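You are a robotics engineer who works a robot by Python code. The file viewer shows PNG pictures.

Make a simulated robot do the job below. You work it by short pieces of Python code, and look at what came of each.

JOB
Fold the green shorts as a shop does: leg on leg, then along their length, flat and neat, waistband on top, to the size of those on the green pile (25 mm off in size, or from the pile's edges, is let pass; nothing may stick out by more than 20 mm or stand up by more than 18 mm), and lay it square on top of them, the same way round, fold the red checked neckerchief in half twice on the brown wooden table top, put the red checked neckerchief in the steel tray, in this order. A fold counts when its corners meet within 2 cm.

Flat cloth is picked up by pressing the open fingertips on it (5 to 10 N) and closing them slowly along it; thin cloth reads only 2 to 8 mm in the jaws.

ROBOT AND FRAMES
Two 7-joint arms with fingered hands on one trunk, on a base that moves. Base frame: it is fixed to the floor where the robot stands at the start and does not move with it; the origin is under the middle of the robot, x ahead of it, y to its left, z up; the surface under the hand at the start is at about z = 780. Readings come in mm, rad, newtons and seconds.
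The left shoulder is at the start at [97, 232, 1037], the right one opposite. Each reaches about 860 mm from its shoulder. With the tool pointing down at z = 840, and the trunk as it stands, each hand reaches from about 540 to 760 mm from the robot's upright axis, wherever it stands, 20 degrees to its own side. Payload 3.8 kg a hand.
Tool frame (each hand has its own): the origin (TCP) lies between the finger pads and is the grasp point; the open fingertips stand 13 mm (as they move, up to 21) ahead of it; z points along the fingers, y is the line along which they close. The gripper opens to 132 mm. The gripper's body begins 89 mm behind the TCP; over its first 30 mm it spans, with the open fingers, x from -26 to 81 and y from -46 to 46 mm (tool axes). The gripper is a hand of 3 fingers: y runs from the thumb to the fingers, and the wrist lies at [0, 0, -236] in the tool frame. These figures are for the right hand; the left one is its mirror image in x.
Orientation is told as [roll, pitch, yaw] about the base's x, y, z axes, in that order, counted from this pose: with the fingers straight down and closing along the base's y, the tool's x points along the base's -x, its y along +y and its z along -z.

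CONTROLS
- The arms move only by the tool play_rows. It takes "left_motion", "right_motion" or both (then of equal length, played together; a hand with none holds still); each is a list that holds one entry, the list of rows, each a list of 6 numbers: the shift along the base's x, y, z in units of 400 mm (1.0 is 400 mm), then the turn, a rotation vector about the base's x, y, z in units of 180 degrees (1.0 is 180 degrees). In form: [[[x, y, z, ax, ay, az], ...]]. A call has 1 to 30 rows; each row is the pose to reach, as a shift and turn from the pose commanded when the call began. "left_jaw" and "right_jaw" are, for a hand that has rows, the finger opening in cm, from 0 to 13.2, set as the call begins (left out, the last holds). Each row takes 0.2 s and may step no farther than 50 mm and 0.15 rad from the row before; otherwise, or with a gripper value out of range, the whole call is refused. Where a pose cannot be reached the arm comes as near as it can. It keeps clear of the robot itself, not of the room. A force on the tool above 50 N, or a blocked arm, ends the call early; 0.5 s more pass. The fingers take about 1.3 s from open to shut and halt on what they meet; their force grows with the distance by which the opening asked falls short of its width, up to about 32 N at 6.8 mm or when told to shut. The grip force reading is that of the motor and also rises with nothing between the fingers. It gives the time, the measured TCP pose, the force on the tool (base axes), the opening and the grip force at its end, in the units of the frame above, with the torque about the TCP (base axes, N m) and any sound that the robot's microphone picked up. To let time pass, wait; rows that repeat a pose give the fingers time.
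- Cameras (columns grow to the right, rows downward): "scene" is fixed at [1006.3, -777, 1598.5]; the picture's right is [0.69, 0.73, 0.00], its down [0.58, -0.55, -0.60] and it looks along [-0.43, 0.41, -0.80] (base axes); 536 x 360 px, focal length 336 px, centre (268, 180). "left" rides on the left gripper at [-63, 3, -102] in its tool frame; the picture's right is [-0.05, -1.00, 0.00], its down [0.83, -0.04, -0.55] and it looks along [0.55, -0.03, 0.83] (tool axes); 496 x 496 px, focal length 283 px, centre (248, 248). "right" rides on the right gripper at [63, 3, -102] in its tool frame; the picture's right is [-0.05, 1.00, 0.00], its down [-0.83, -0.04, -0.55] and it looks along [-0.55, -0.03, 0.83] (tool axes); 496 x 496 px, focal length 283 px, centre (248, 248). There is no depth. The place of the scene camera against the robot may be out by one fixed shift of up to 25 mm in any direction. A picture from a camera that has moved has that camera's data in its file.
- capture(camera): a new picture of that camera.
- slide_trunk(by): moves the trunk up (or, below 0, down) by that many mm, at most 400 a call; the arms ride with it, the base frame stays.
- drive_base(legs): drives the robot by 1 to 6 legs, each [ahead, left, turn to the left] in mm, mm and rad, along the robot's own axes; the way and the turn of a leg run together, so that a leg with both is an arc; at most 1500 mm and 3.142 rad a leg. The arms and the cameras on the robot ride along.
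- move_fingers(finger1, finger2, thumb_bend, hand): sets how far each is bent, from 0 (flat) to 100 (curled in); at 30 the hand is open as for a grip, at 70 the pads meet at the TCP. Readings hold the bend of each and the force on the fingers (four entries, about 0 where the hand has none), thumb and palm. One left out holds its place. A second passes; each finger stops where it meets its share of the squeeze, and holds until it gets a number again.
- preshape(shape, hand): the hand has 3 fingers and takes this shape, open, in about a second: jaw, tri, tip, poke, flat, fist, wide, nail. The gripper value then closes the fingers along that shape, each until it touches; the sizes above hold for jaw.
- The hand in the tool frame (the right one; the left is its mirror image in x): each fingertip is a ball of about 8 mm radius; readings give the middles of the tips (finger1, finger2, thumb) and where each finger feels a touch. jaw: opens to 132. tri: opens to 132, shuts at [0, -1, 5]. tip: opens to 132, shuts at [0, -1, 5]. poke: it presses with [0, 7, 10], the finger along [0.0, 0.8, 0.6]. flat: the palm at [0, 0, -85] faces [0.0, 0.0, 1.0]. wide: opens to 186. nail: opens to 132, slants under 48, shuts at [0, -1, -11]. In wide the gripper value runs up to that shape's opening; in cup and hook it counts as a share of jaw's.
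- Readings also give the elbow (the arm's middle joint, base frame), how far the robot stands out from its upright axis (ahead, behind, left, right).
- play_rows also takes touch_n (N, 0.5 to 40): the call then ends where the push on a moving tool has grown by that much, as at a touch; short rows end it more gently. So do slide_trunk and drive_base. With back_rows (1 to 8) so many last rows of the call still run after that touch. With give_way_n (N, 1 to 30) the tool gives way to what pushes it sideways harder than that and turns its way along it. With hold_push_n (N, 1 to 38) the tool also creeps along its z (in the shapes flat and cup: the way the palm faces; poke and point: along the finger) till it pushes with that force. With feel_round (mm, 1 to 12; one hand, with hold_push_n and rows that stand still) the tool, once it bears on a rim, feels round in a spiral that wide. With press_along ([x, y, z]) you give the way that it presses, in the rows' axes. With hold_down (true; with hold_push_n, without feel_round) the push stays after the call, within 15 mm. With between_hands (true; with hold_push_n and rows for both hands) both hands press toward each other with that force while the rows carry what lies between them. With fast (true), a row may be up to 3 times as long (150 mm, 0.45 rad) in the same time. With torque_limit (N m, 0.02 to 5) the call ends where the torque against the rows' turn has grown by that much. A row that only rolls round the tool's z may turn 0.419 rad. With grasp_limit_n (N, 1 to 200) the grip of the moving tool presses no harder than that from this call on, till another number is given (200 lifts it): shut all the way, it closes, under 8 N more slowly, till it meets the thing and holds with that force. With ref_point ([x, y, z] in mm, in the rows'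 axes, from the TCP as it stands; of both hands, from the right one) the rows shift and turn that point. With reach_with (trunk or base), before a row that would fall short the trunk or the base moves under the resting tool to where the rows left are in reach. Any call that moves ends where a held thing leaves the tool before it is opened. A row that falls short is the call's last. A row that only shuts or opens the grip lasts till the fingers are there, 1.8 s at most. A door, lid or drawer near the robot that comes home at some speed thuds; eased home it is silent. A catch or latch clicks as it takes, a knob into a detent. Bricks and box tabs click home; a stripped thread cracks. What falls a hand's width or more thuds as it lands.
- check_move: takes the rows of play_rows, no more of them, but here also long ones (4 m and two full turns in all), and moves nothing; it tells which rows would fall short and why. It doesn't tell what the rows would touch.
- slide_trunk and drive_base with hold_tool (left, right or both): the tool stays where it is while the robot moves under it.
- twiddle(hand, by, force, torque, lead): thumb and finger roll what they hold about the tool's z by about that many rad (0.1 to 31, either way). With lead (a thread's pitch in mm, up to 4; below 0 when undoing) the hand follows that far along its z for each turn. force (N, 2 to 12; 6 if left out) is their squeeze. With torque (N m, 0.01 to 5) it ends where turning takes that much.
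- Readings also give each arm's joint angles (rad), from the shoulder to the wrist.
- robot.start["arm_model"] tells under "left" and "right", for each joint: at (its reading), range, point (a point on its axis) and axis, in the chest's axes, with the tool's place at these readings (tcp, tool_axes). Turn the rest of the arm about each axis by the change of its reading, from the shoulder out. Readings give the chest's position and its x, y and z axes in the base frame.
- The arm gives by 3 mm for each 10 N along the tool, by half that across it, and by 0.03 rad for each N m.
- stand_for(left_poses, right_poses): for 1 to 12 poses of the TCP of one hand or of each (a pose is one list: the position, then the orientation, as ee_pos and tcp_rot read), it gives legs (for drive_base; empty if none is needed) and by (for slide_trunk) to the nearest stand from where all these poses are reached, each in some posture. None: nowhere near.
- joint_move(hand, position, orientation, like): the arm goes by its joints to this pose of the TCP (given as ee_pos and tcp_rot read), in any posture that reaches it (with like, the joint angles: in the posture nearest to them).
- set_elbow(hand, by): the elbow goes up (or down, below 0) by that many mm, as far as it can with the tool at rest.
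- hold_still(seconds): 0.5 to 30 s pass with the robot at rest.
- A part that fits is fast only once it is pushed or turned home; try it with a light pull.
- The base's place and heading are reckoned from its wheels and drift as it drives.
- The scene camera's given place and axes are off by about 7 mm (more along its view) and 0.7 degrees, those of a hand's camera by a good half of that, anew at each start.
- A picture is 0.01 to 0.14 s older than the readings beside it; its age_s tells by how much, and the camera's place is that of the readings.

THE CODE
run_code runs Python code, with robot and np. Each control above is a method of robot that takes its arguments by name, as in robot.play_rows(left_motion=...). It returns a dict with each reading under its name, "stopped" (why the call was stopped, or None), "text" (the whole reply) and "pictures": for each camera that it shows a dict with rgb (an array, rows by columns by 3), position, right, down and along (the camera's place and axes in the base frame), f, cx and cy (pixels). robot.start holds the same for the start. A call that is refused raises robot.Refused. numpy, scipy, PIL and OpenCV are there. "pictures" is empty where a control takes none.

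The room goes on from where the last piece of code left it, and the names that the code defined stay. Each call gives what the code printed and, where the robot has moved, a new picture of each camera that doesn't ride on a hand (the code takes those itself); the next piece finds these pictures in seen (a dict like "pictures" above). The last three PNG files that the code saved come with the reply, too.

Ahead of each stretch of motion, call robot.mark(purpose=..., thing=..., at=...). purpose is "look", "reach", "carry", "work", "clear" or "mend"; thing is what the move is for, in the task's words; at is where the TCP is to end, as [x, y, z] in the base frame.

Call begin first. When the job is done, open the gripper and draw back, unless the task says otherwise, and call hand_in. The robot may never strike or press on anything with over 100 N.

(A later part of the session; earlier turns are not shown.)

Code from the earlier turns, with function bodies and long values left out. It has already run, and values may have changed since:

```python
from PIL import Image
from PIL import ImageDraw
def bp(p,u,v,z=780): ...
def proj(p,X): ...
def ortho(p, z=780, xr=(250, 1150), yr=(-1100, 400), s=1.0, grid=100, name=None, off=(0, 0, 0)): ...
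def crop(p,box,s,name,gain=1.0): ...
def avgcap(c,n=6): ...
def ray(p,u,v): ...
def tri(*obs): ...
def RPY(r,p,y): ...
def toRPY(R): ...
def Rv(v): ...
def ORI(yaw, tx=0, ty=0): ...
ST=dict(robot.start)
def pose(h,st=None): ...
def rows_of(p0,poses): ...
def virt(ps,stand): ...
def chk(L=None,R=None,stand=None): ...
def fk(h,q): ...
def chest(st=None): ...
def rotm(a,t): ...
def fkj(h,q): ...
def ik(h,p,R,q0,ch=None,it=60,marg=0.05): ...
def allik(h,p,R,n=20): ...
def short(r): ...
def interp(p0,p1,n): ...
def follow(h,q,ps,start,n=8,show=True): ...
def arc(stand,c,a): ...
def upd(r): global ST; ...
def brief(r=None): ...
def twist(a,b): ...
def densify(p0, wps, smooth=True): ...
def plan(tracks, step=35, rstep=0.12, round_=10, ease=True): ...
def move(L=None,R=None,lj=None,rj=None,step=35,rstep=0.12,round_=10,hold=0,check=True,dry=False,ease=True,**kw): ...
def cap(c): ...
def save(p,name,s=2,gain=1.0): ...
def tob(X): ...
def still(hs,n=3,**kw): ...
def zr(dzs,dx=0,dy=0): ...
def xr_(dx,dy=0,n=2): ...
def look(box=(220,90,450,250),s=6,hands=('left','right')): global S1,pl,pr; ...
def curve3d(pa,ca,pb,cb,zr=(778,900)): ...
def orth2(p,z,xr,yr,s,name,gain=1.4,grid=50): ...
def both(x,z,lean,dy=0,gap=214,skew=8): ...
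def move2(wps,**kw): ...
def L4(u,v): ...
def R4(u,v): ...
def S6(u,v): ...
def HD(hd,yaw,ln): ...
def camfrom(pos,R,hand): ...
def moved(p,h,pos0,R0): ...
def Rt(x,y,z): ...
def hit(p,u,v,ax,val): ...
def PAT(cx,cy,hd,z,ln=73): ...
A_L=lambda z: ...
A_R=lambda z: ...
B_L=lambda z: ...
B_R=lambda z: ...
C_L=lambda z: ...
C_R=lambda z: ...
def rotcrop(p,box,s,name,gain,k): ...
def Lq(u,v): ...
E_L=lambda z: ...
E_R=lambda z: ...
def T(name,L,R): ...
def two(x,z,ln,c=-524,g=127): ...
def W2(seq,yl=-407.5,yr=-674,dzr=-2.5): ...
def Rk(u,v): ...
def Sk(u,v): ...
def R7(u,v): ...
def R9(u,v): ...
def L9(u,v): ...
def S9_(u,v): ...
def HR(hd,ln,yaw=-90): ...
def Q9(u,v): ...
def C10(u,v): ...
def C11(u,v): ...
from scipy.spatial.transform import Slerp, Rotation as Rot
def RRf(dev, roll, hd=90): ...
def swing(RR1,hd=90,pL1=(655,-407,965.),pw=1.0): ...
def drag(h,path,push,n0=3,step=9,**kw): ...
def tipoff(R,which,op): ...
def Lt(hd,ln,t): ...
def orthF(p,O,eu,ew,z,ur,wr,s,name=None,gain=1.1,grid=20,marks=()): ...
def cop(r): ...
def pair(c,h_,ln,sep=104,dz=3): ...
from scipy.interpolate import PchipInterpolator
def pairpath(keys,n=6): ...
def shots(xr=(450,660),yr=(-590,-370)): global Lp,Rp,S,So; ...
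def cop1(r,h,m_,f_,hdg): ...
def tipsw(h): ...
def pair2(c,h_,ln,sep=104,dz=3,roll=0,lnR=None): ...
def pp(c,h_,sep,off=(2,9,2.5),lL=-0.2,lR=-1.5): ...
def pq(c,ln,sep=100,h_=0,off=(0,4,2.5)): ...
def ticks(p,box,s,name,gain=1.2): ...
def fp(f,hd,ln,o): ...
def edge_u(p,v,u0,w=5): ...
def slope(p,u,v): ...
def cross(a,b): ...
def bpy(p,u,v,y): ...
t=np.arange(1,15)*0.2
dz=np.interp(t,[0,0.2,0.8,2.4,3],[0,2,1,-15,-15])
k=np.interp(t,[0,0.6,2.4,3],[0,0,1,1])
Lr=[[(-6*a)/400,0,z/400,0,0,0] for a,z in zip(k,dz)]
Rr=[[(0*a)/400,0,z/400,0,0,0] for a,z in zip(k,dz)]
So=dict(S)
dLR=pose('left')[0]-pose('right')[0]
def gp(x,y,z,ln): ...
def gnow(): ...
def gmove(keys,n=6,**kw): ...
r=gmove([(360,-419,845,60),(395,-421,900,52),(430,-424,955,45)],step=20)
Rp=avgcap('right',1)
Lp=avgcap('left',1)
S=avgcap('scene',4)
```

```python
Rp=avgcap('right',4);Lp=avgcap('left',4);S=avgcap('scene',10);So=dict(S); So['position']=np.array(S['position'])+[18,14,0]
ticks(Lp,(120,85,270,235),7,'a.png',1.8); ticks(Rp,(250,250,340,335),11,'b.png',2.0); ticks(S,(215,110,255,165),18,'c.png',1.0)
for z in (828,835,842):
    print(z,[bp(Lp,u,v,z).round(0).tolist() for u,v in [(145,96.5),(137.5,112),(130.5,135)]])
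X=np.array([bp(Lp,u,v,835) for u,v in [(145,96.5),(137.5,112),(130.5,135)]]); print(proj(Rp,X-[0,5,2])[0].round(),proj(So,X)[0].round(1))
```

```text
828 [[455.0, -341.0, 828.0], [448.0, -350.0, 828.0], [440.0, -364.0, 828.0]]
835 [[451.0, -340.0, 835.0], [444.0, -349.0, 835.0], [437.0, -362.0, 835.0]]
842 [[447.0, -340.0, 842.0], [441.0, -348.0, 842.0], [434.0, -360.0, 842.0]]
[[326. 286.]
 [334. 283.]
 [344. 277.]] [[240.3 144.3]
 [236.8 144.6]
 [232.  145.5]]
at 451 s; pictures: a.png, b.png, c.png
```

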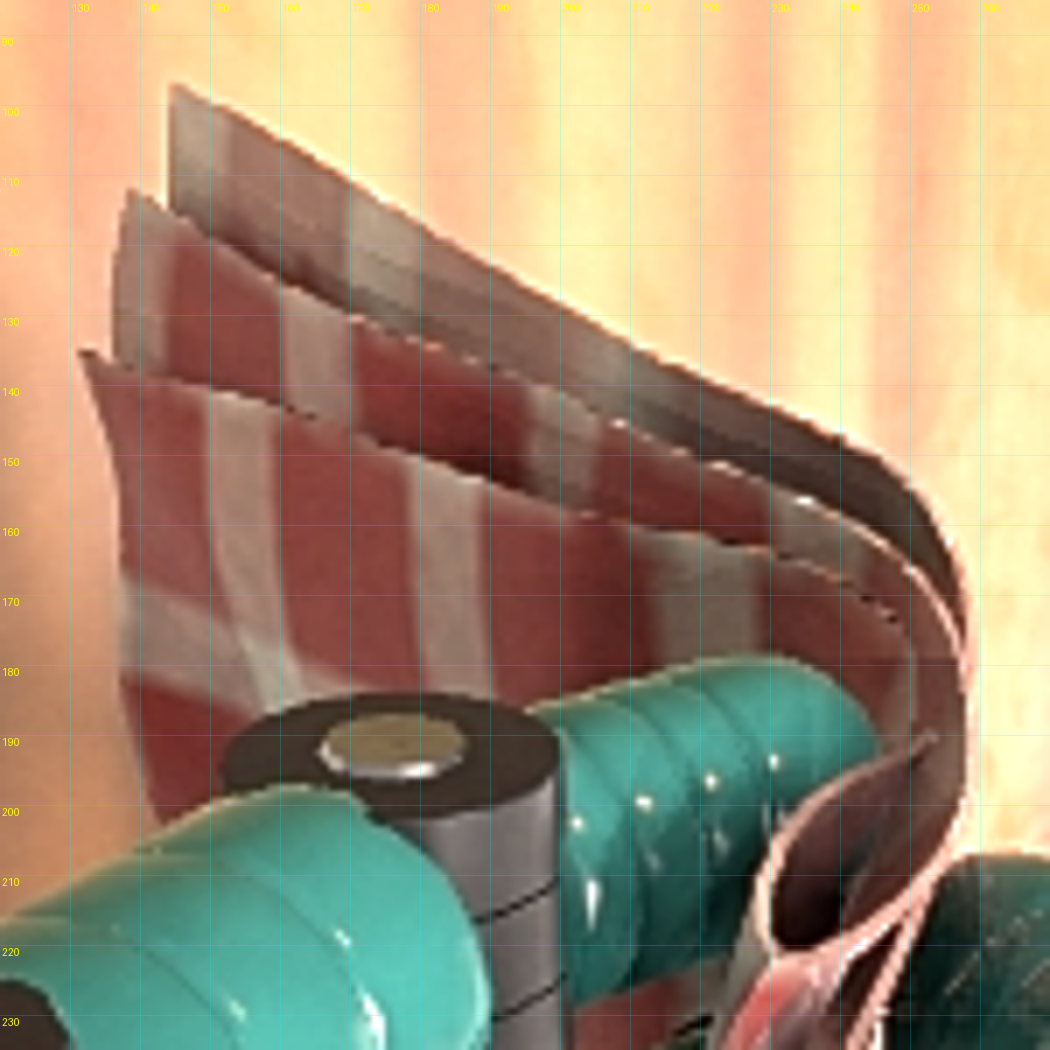

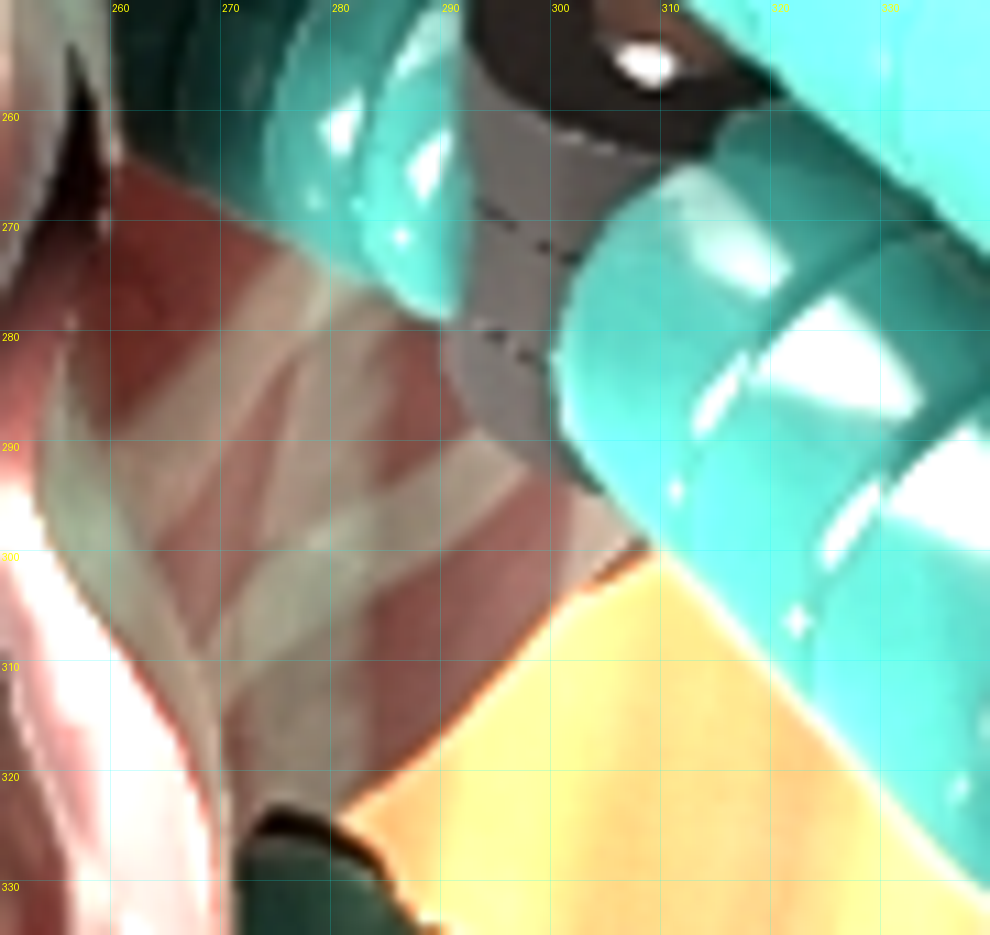

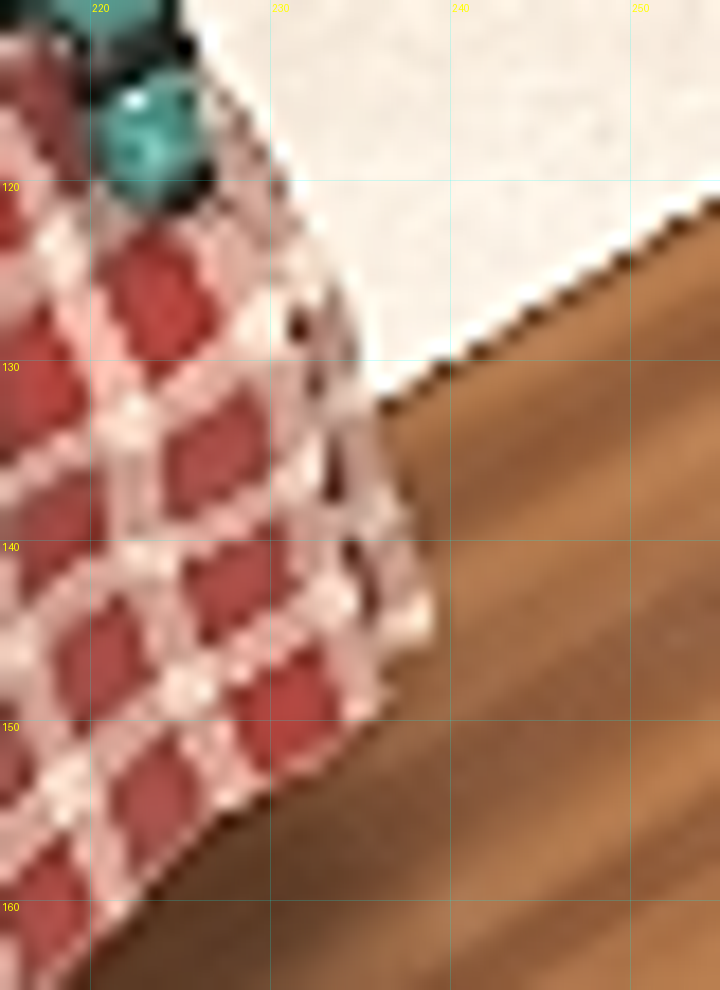

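```python
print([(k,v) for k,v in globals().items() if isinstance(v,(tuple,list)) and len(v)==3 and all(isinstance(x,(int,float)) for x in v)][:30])
ticks(Lp,(305,40,425,205),6,'a.png',0.9); ticks(Rp,(75,35,195,200),6,'b.png',1.0)
def eul(R_): return Rot.from_matrix(R_@RPY(0,0,0).T).as_euler('xyz').tolist()
print(eul(pose('left')[1]),ST['left_tcp_rot'])
P=[gp(*k) for k in [(995,-425,950,56),(995,-425,905,56),(825,-425,805,45)]]
s_=robot.stand_for(left_poses=[[*p[0][0],*eul(p[0][1])] for p in P],right_poses=[[*p[1][0],*eul(p[1][1])] for p in P]); print(s_['text'])
for bx in (100,115,130):
  for ln in (56,62):
    keys=[(bx+600,-425,955,45),(900,-425,955,50),(995,-425,945,ln),(995,-425,905,ln),(920,-425,875,ln),(865,-425,835,52),(825,-425,805,42)]
    P=[gp(*k) for k in keys]
    print(bx,ln,short(chk([p[0] for p in P],[p[1] for p in P],(bx,-428,0.019)))[:300])
```

```text
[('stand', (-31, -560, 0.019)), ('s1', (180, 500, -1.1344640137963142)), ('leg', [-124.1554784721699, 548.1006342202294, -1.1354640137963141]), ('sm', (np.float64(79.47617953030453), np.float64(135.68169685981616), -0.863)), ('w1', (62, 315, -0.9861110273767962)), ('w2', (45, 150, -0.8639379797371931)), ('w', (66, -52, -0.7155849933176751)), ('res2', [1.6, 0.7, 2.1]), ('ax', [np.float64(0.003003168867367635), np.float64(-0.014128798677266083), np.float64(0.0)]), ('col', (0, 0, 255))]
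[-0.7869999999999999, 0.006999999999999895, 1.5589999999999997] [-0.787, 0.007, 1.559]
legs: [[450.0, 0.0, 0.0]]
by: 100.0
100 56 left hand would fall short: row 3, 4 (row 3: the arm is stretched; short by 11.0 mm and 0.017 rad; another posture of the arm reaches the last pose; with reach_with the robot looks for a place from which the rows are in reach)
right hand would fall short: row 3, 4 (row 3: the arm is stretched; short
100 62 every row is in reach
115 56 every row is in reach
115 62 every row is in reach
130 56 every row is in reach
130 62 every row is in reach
at 451 s; pictures: scene, a.png, b.png
```

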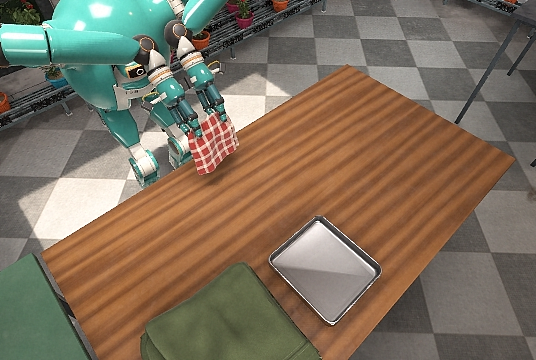

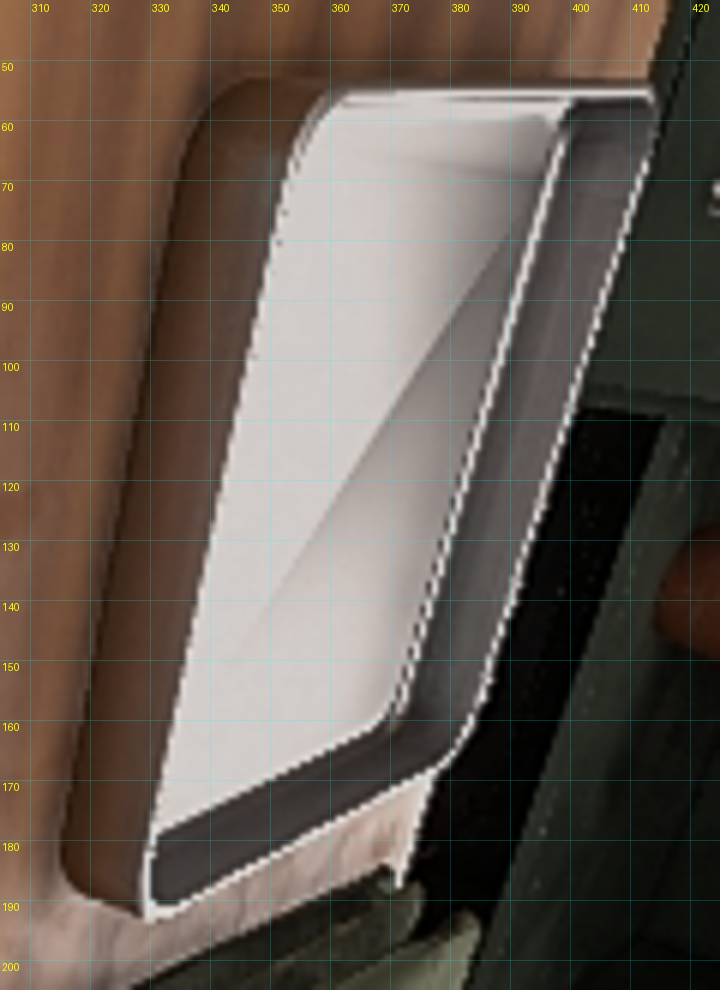

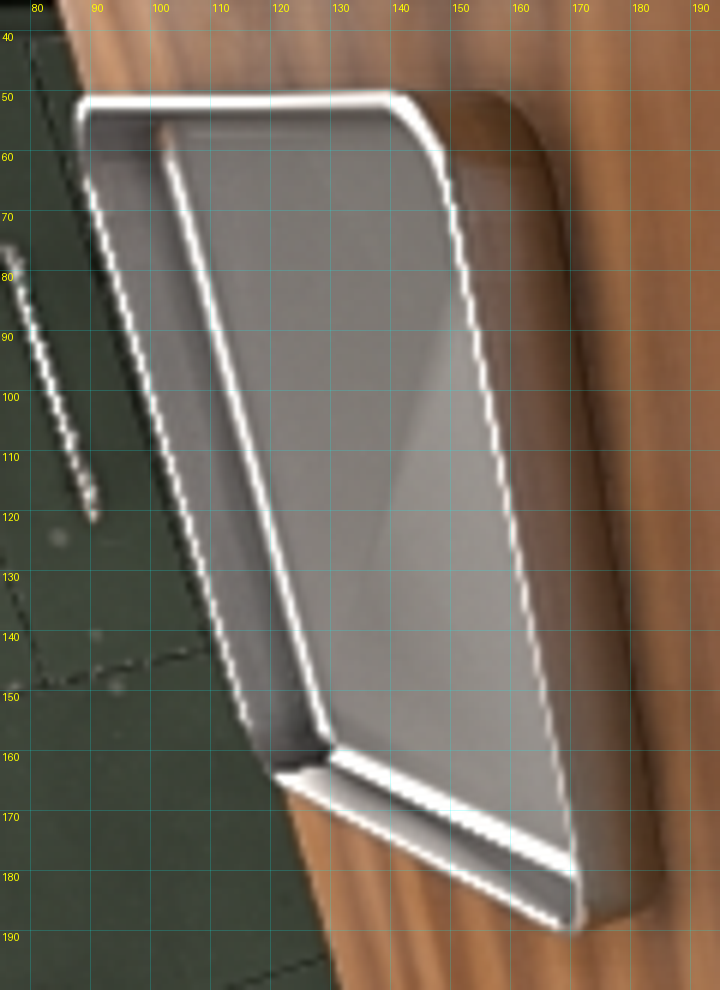

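```python
ticks(S,(60,40,230,200),6,'a.png',1.3)
im=Image.open('a.png'); d_=ImageDraw.Draw(im)
for zz,col in ((755,(255,0,0)),(400,(0,0,255))):
  for rad in (150,240):
    X=np.array([[-169+rad,-428+y,zz] for y in range(-160,161,20)],float); uv,_=proj(So,X)
    for q in uv: d_.ellipse([(q[0]-60)*6-3,(q[1]-40)*6-3,(q[0]-60)*6+3,(q[1]-40)*6+3],fill=col)
X=np.array([[-169,-428,z] for z in range(0,1100,100)],float); uv,_=proj(So,X)
for q,x in zip(uv,X): d_.text(((q[0]-60)*6,(q[1]-40)*6),'+%d'%x[2],fill=(255,255,0))
im.save('a.png'); print(robot.start.get('stands out'),ST['stands out'],ST['trunk travel left (down, up)'])
```

```text
[540.0, 280.0, 300.0, 580.0] [620.0, 280.0, 390.0, 400.0] [-326.0, 155.0]
at 451 s; pictures: a.png
```

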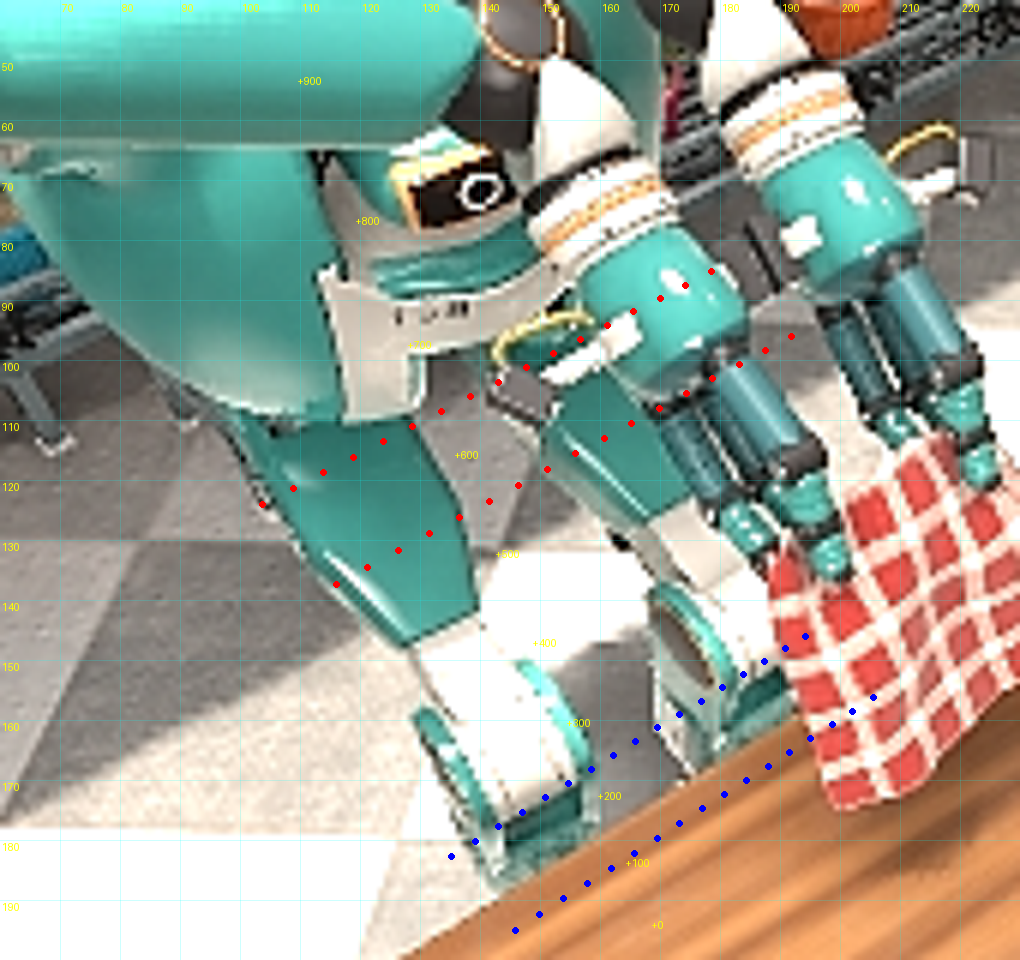

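```python
robot.mark(purpose='carry',thing='red checked neckerchief',at=[710,-374,955])
r=upd(robot.drive_base(legs=[[282,-3,0]])); brief(r)
Rp=avgcap('right',3); save(Rp,'r.png',2,1.1); Lp=avgcap('left',3); save(Lp,'l.png',2,1.0)
S=avgcap('scene',10);So=dict(S); So['position']=np.array(S['position'])+[18,14,0]; ticks(S,(220,130,400,335),6,'s.png',1.0)
```

```text
stopped: None | t 453.6 []
left [697.4, -374.4, 954.9] [-45.2   0.4  89.6] F [0.9, -0.5, -0.2] open 0.0 gf 15.3 ff [0.0, 0.0, 0.0, 0.1, 0.0, 0.1] q [ 2.66  0.93 -1.84  1.98 -1.93  1.18  1.7 ]
right [705.2, -465.0, 954.7] [-45.2   0.1  94.5] F [-0.1, -0.3, 0.1] open 0.0 gf 15.4 ff [0.0, 0.0, 0.1, 0.1, 0.0, 0.0] q [ 2.64  0.98 -1.84  1.99 -1.95  1.16  1.65]
base [98.9, -425.3, 0.025] chest [153.4, -425.0, 1026.3]
at 456 s; pictures: scene, r.png, l.png, s.png
```

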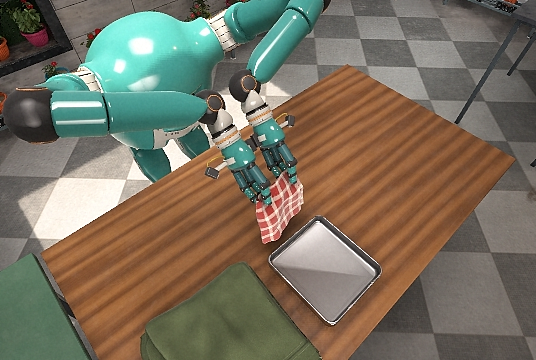

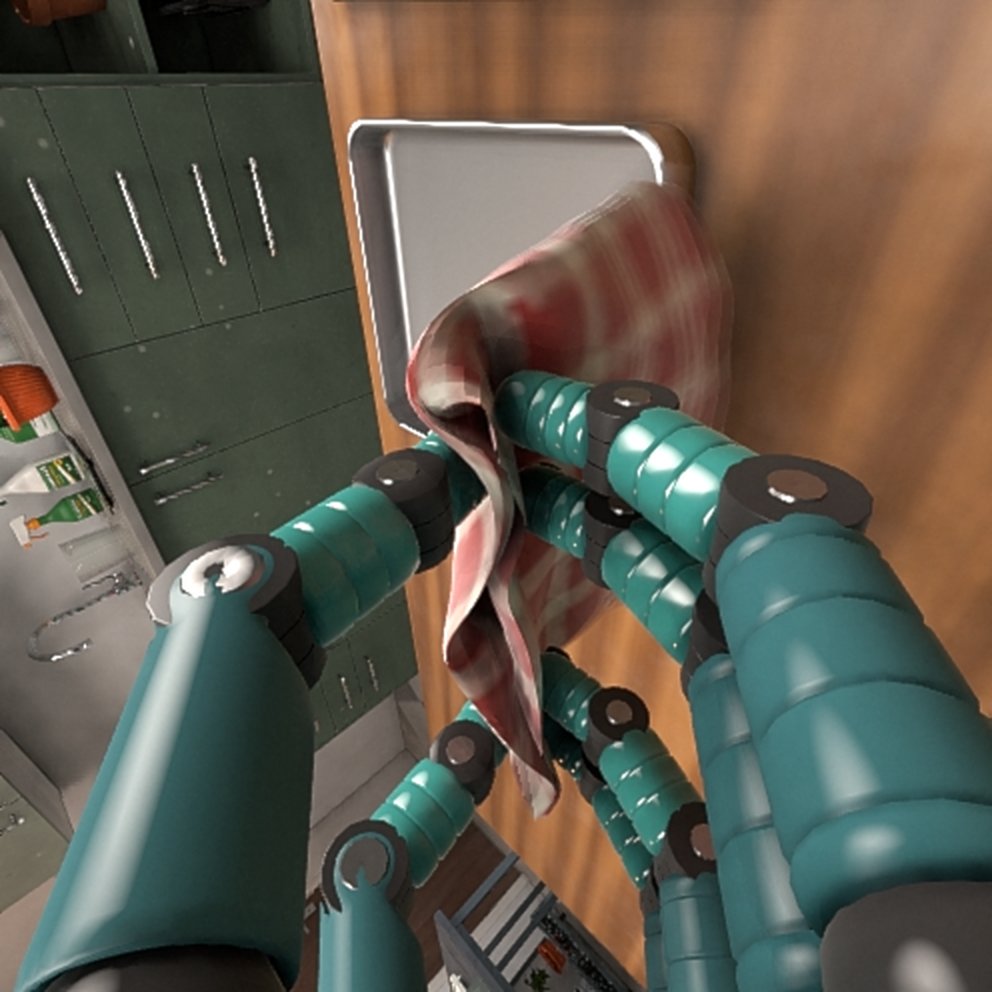

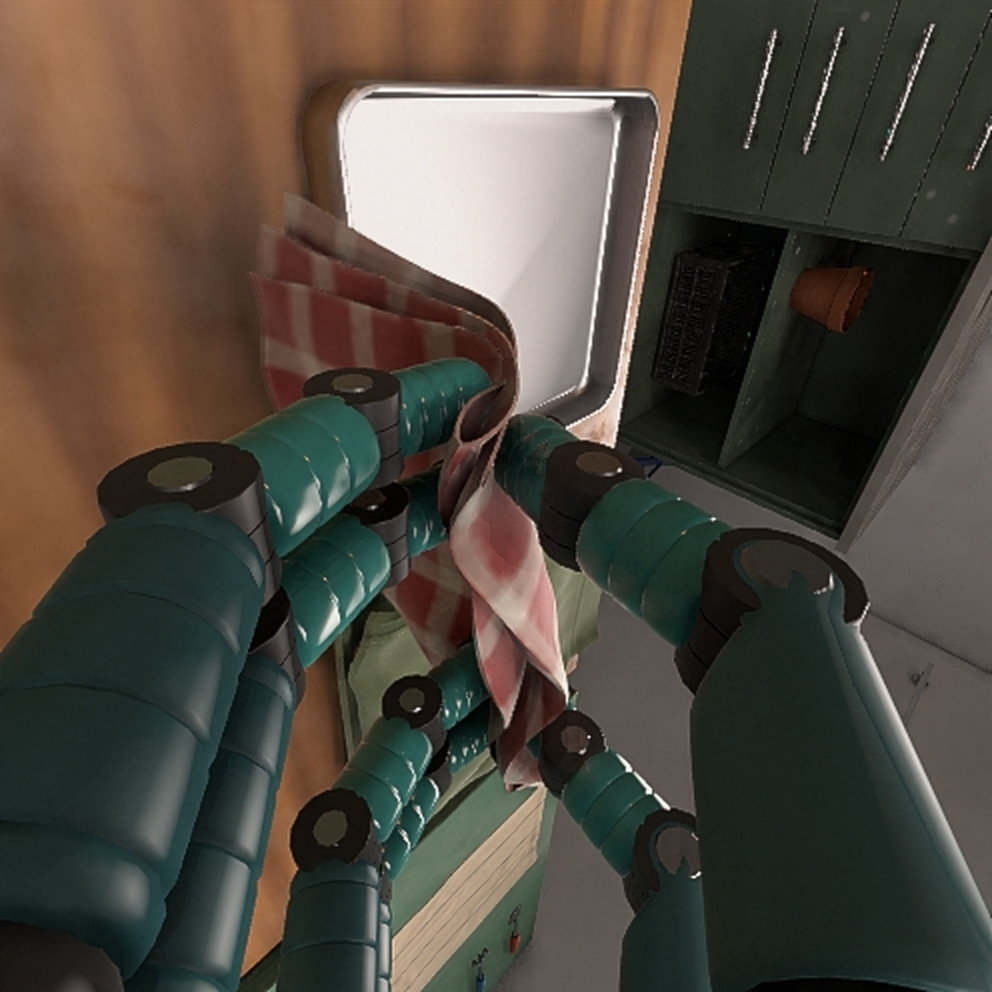

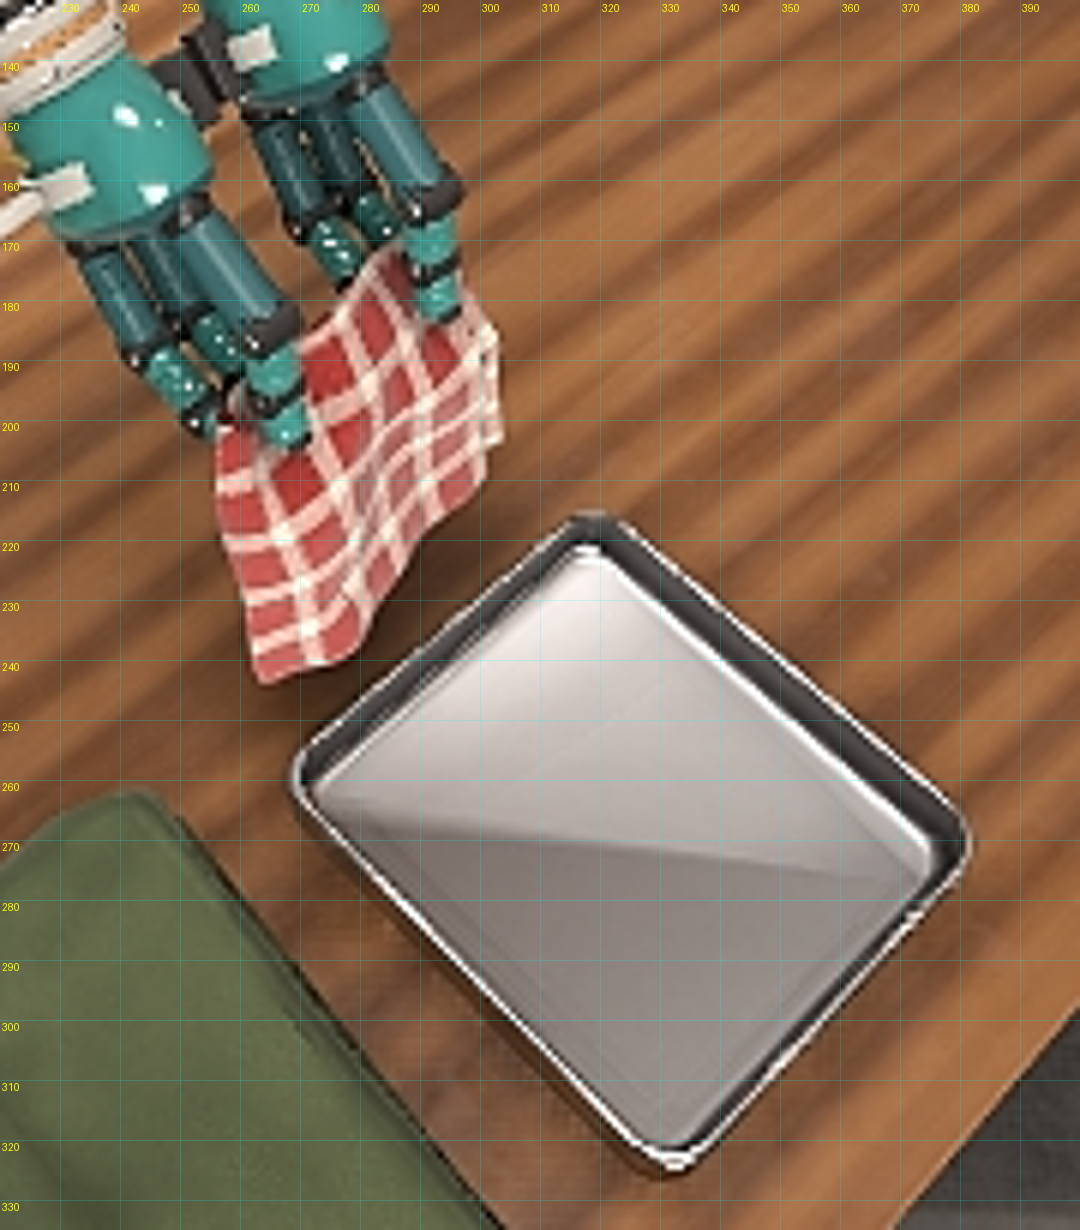

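```python
Rp=cap('right');Lp=cap('left');S=avgcap('scene',4);So=dict(S); So['position']=np.array(S['position'])+[18,14,0]
orth2(Rp,804,(740,1020),(-560,-290),3.4,'r.png',1.1,20); orth2(Lp,806,(740,1020),(-560,-290),3.4,'l.png',0.95,20); orth2(So,806,(740,1020),(-560,-290),3.4,'s.png',1.0,20)
print('E',tri((Rp,330,91),(So,263.5,244)),'LL',tri((Lp,143,96.5),(So,303.5,203.5)))
print('thumb R',proj(So,tipsw('right')[2])[0],'thumb L',proj(So,tipsw('left')[2])[0])
```

```text
E (array([ 746.7, -510.5,  835.6]), [6.3, 6.3]) LL (array([ 727.5, -342.3,  815.2]), [4.8, 4.8])
thumb R [270.61724329 196.96201745] thumb L [295.1336541  173.48135396]
at 460 s; pictures: r.png, l.png, s.png
```

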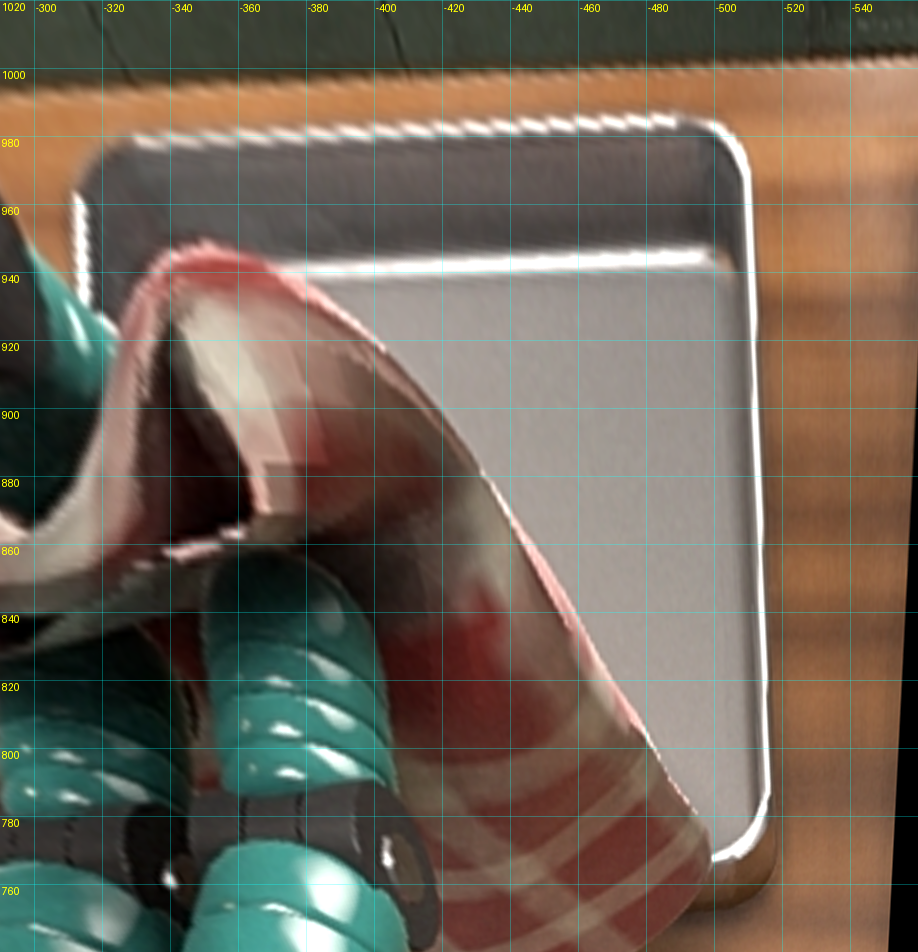

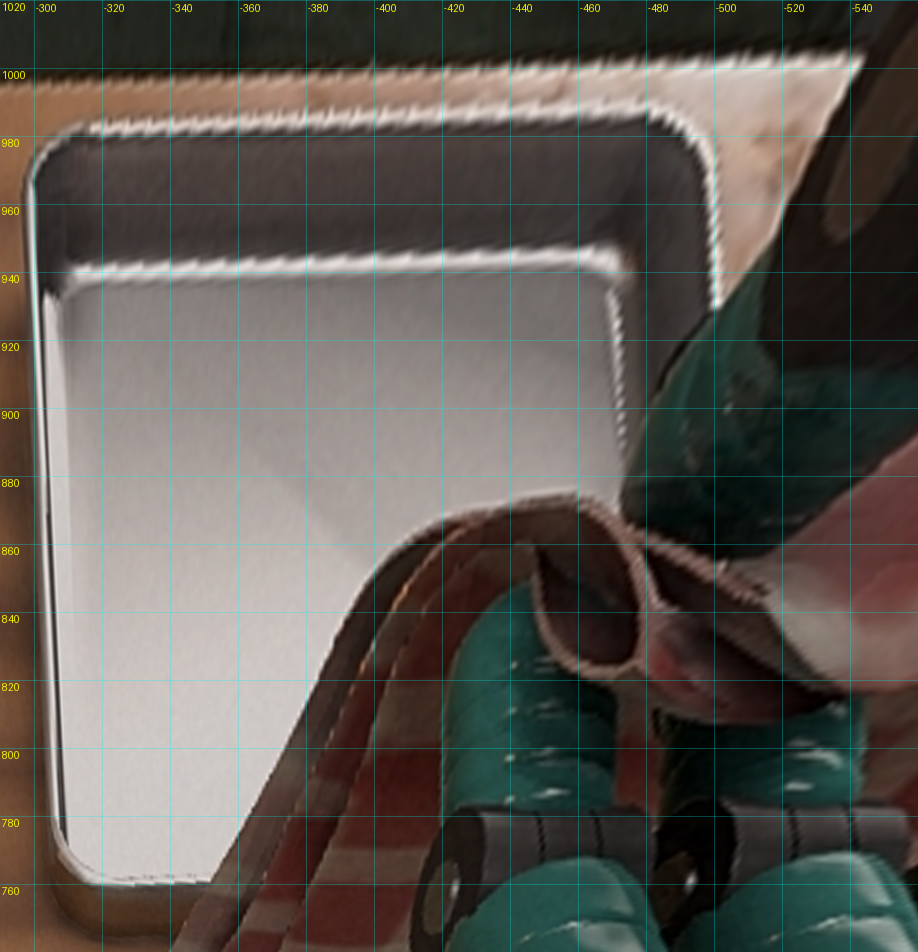

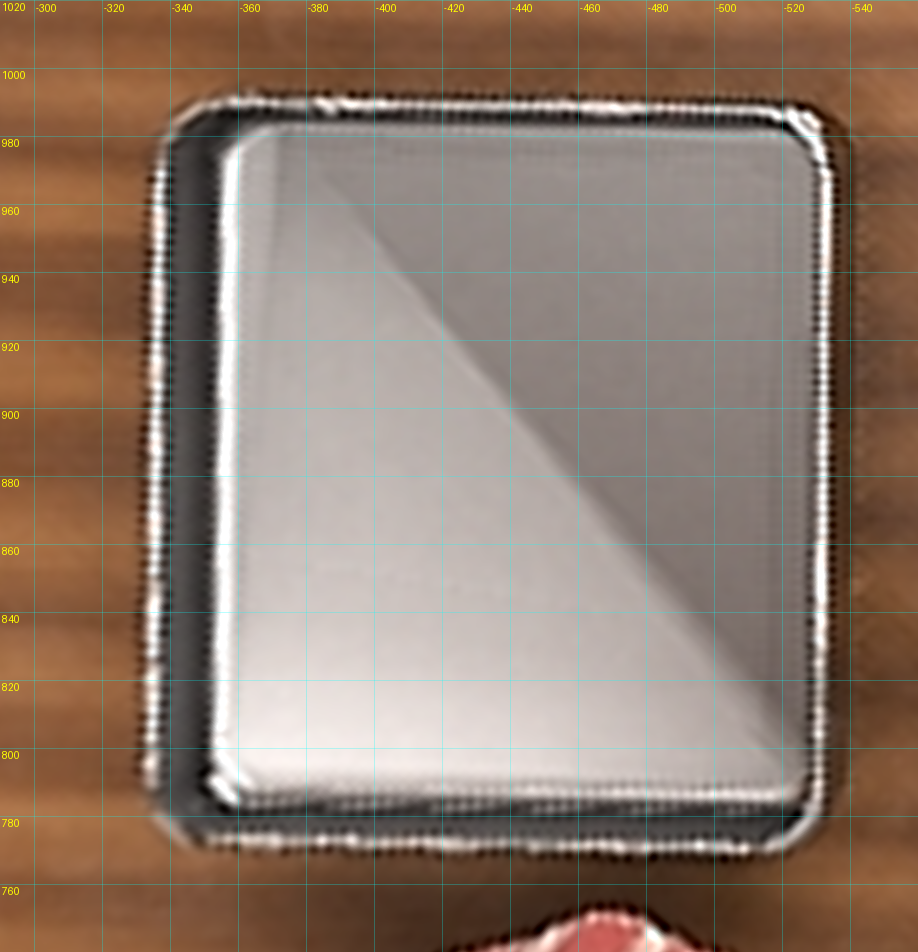

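```python
p,R_=pose('right')
for nm,u,v,xx in [('joint',315,200,21),('knuckle',398,243.5,24)]:
    o,d=ray(Rp,u,v); o=R_.T@(o-p); d=R_.T@d; print(nm,(o+d*(xx-o[0])/d[0]).round(1))
print('E',bp(Rp,330,91,835).round(1), gnow(), pose('left')[0]-pose('right')[0])
robot.mark(purpose='carry',thing='red checked neckerchief',at=[845,-414,808])
r=gmove([(850,-414,960,52),(978,-409.5,942,60)],step=32)
r=upd(robot.hold_still(seconds=0.6)) if False else r
Rp=cap('right'); save(Rp,'r.png',2,1.1); Lp=cap('left'); save(Lp,'l.png',2,1.0)
S=cap('scene'); ticks(S,(270,170,450,345),6,'s.png',1.0)
```

```text
joint [ 21.   23.7 -10.7]
knuckle [ 24.   36.8 -44.3]
E [ 749.1 -504.2  835. ] [np.float64(701.3), np.float64(-419.7), np.float64(954.8), np.float64(45.20648380470981)] [-7.8 90.6  0.2]
stopped: None | t 463.0 []
left [974.0, -363.1, 944.0] [-59.9   0.   89.2] F [0.3, -0.1, -0.2] open 0.0 gf 15.0 ff [0.1, 0.0, 0.1, 0.0, 0.0, 0.1] q [ 2.3   0.51 -1.82  0.74 -1.97  0.68  1.1 ]
right [980.1, -454.4, 942.8] [-60.1   0.   94.1] F [0.2, -0.2, 0.3] open 0.0 gf 14.8 ff [0.0, 0.0, 0.0, 0.0, 0.1, 0.0] q [ 2.28  0.52 -1.81  0.72 -1.97  0.66  1.07]
base [99.3, -425.3, 0.025] chest [153.3, -425.0, 1026.5]
at 464 s; pictures: scene, r.png, l.png, s.png
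```

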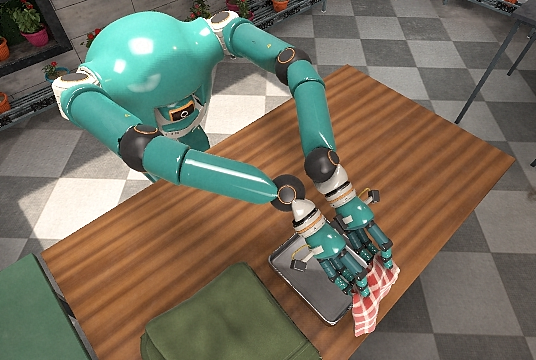

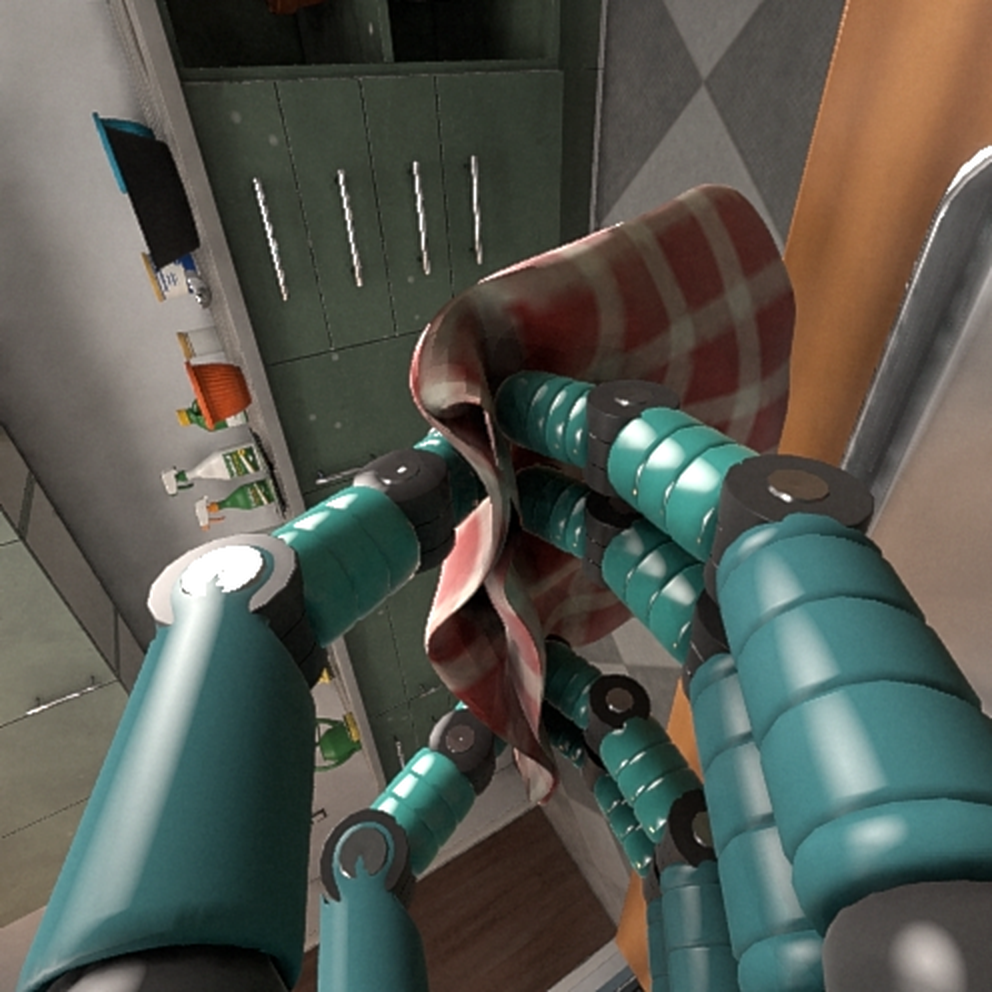

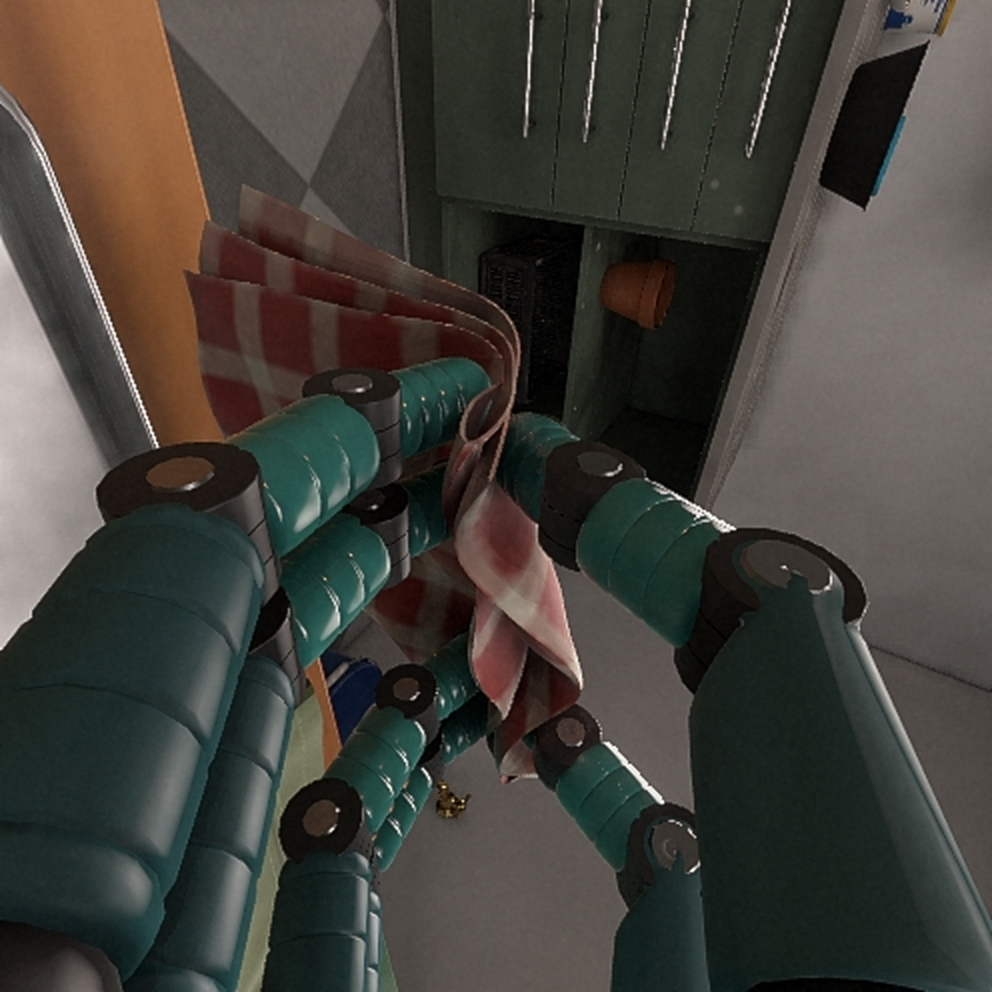

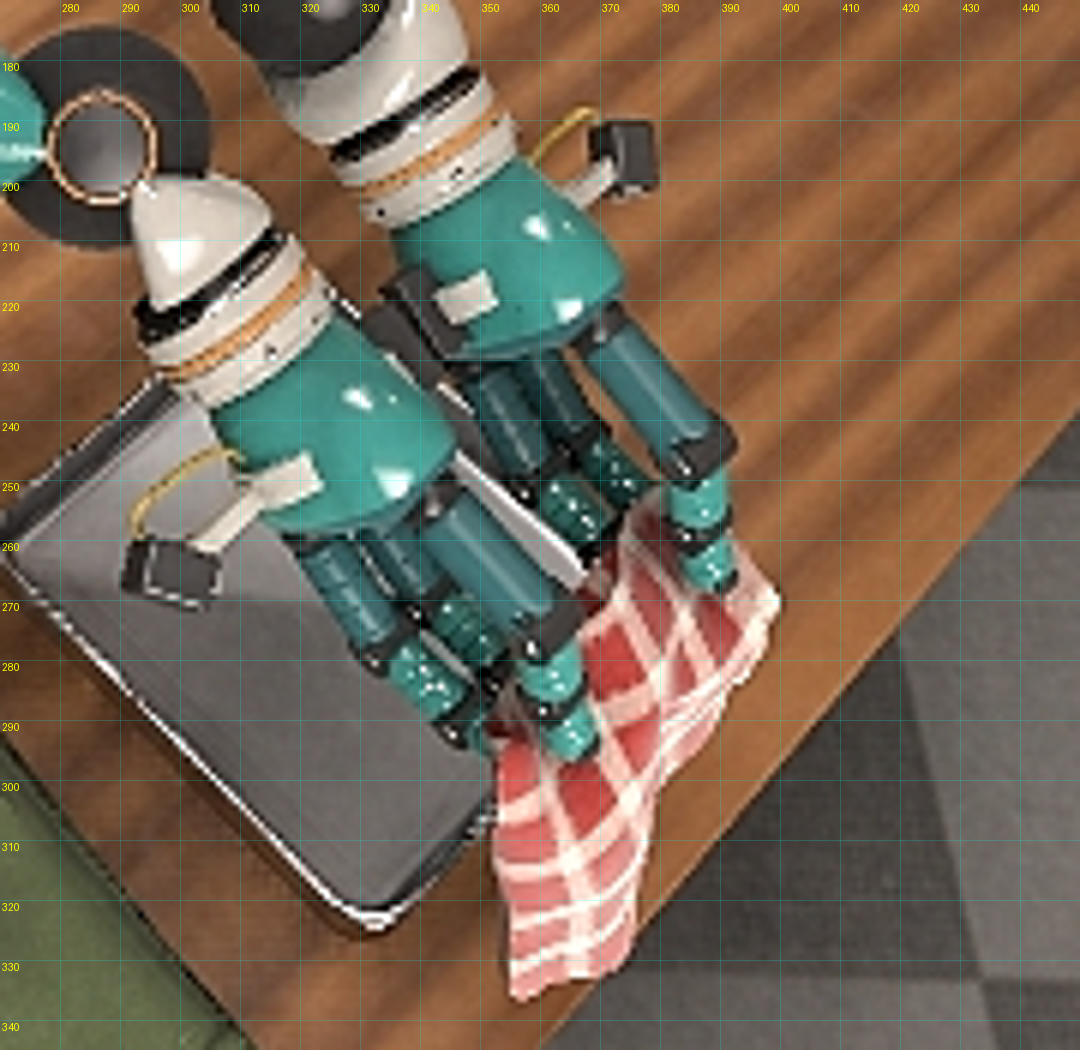

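```python
print('TR',bp(Lp,92.5,135.5,828).round(1),'LL',bp(Lp,121,92.5,830).round(1),'E',bp(Rp,360,93,832).round(1),'low',bp(Rp,396,150,825).round(1))
for u,v in [(20,70),(75,210)]: print('rimL',bp(Lp,u,v,806).round(1))
for u,v in [(470,100),(435,215)]: print('rimR',bp(Rp,u,v,804).round(1))
r=gmove([(973,-409.5,908,60),(952,-410,893,60),(922,-411,876,60)],step=16)
Rp=cap('right'); save(Rp,'r.png',2,1.2); Lp=cap('left'); save(Lp,'l.png',2,1.2)
S=cap('scene'); ticks(S,(270,170,450,345),6,'s.png',1.0)
```

```text
TR [ 990.2 -342.7  828. ] LL [1013.9 -321.8  830. ] E [1032.1 -492.5  832. ] low [1001.9 -464.4  825. ]
rimL [ 974.1 -311.3  806. ]
rimL [ 978.1 -392.5  806. ]
rimR [ 982.  -492.8  804. ]
rimR [ 974.6 -425.4  804. ]
stopped: None | t 469.9 []
left [918.7, -366.0, 875.4] [-59.9   0.   89.2] F [0.5, -0.1, 0.5] open 0.0 gf 15.1 ff [0.0, 0.1, 0.1, 0.0, 0.0, 0.0] q [ 2.29  0.63 -1.92  1.18 -2.33  0.77  1.6 ]
right [925.6, -456.8, 875.2] [-60.1  -0.1  94.2] F [0.1, -0.1, 0.1] open 0.0 gf 14.9 ff [0.0, 0.0, 0.1, 0.0, 0.1, 0.1] q [ 2.27  0.65 -1.9   1.17 -2.34  0.75  1.58]
base [99.3, -425.3, 0.025] chest [153.3, -425.0, 1026.5]
at 471 s; pictures: scene, r.png, l.png, s.png
```

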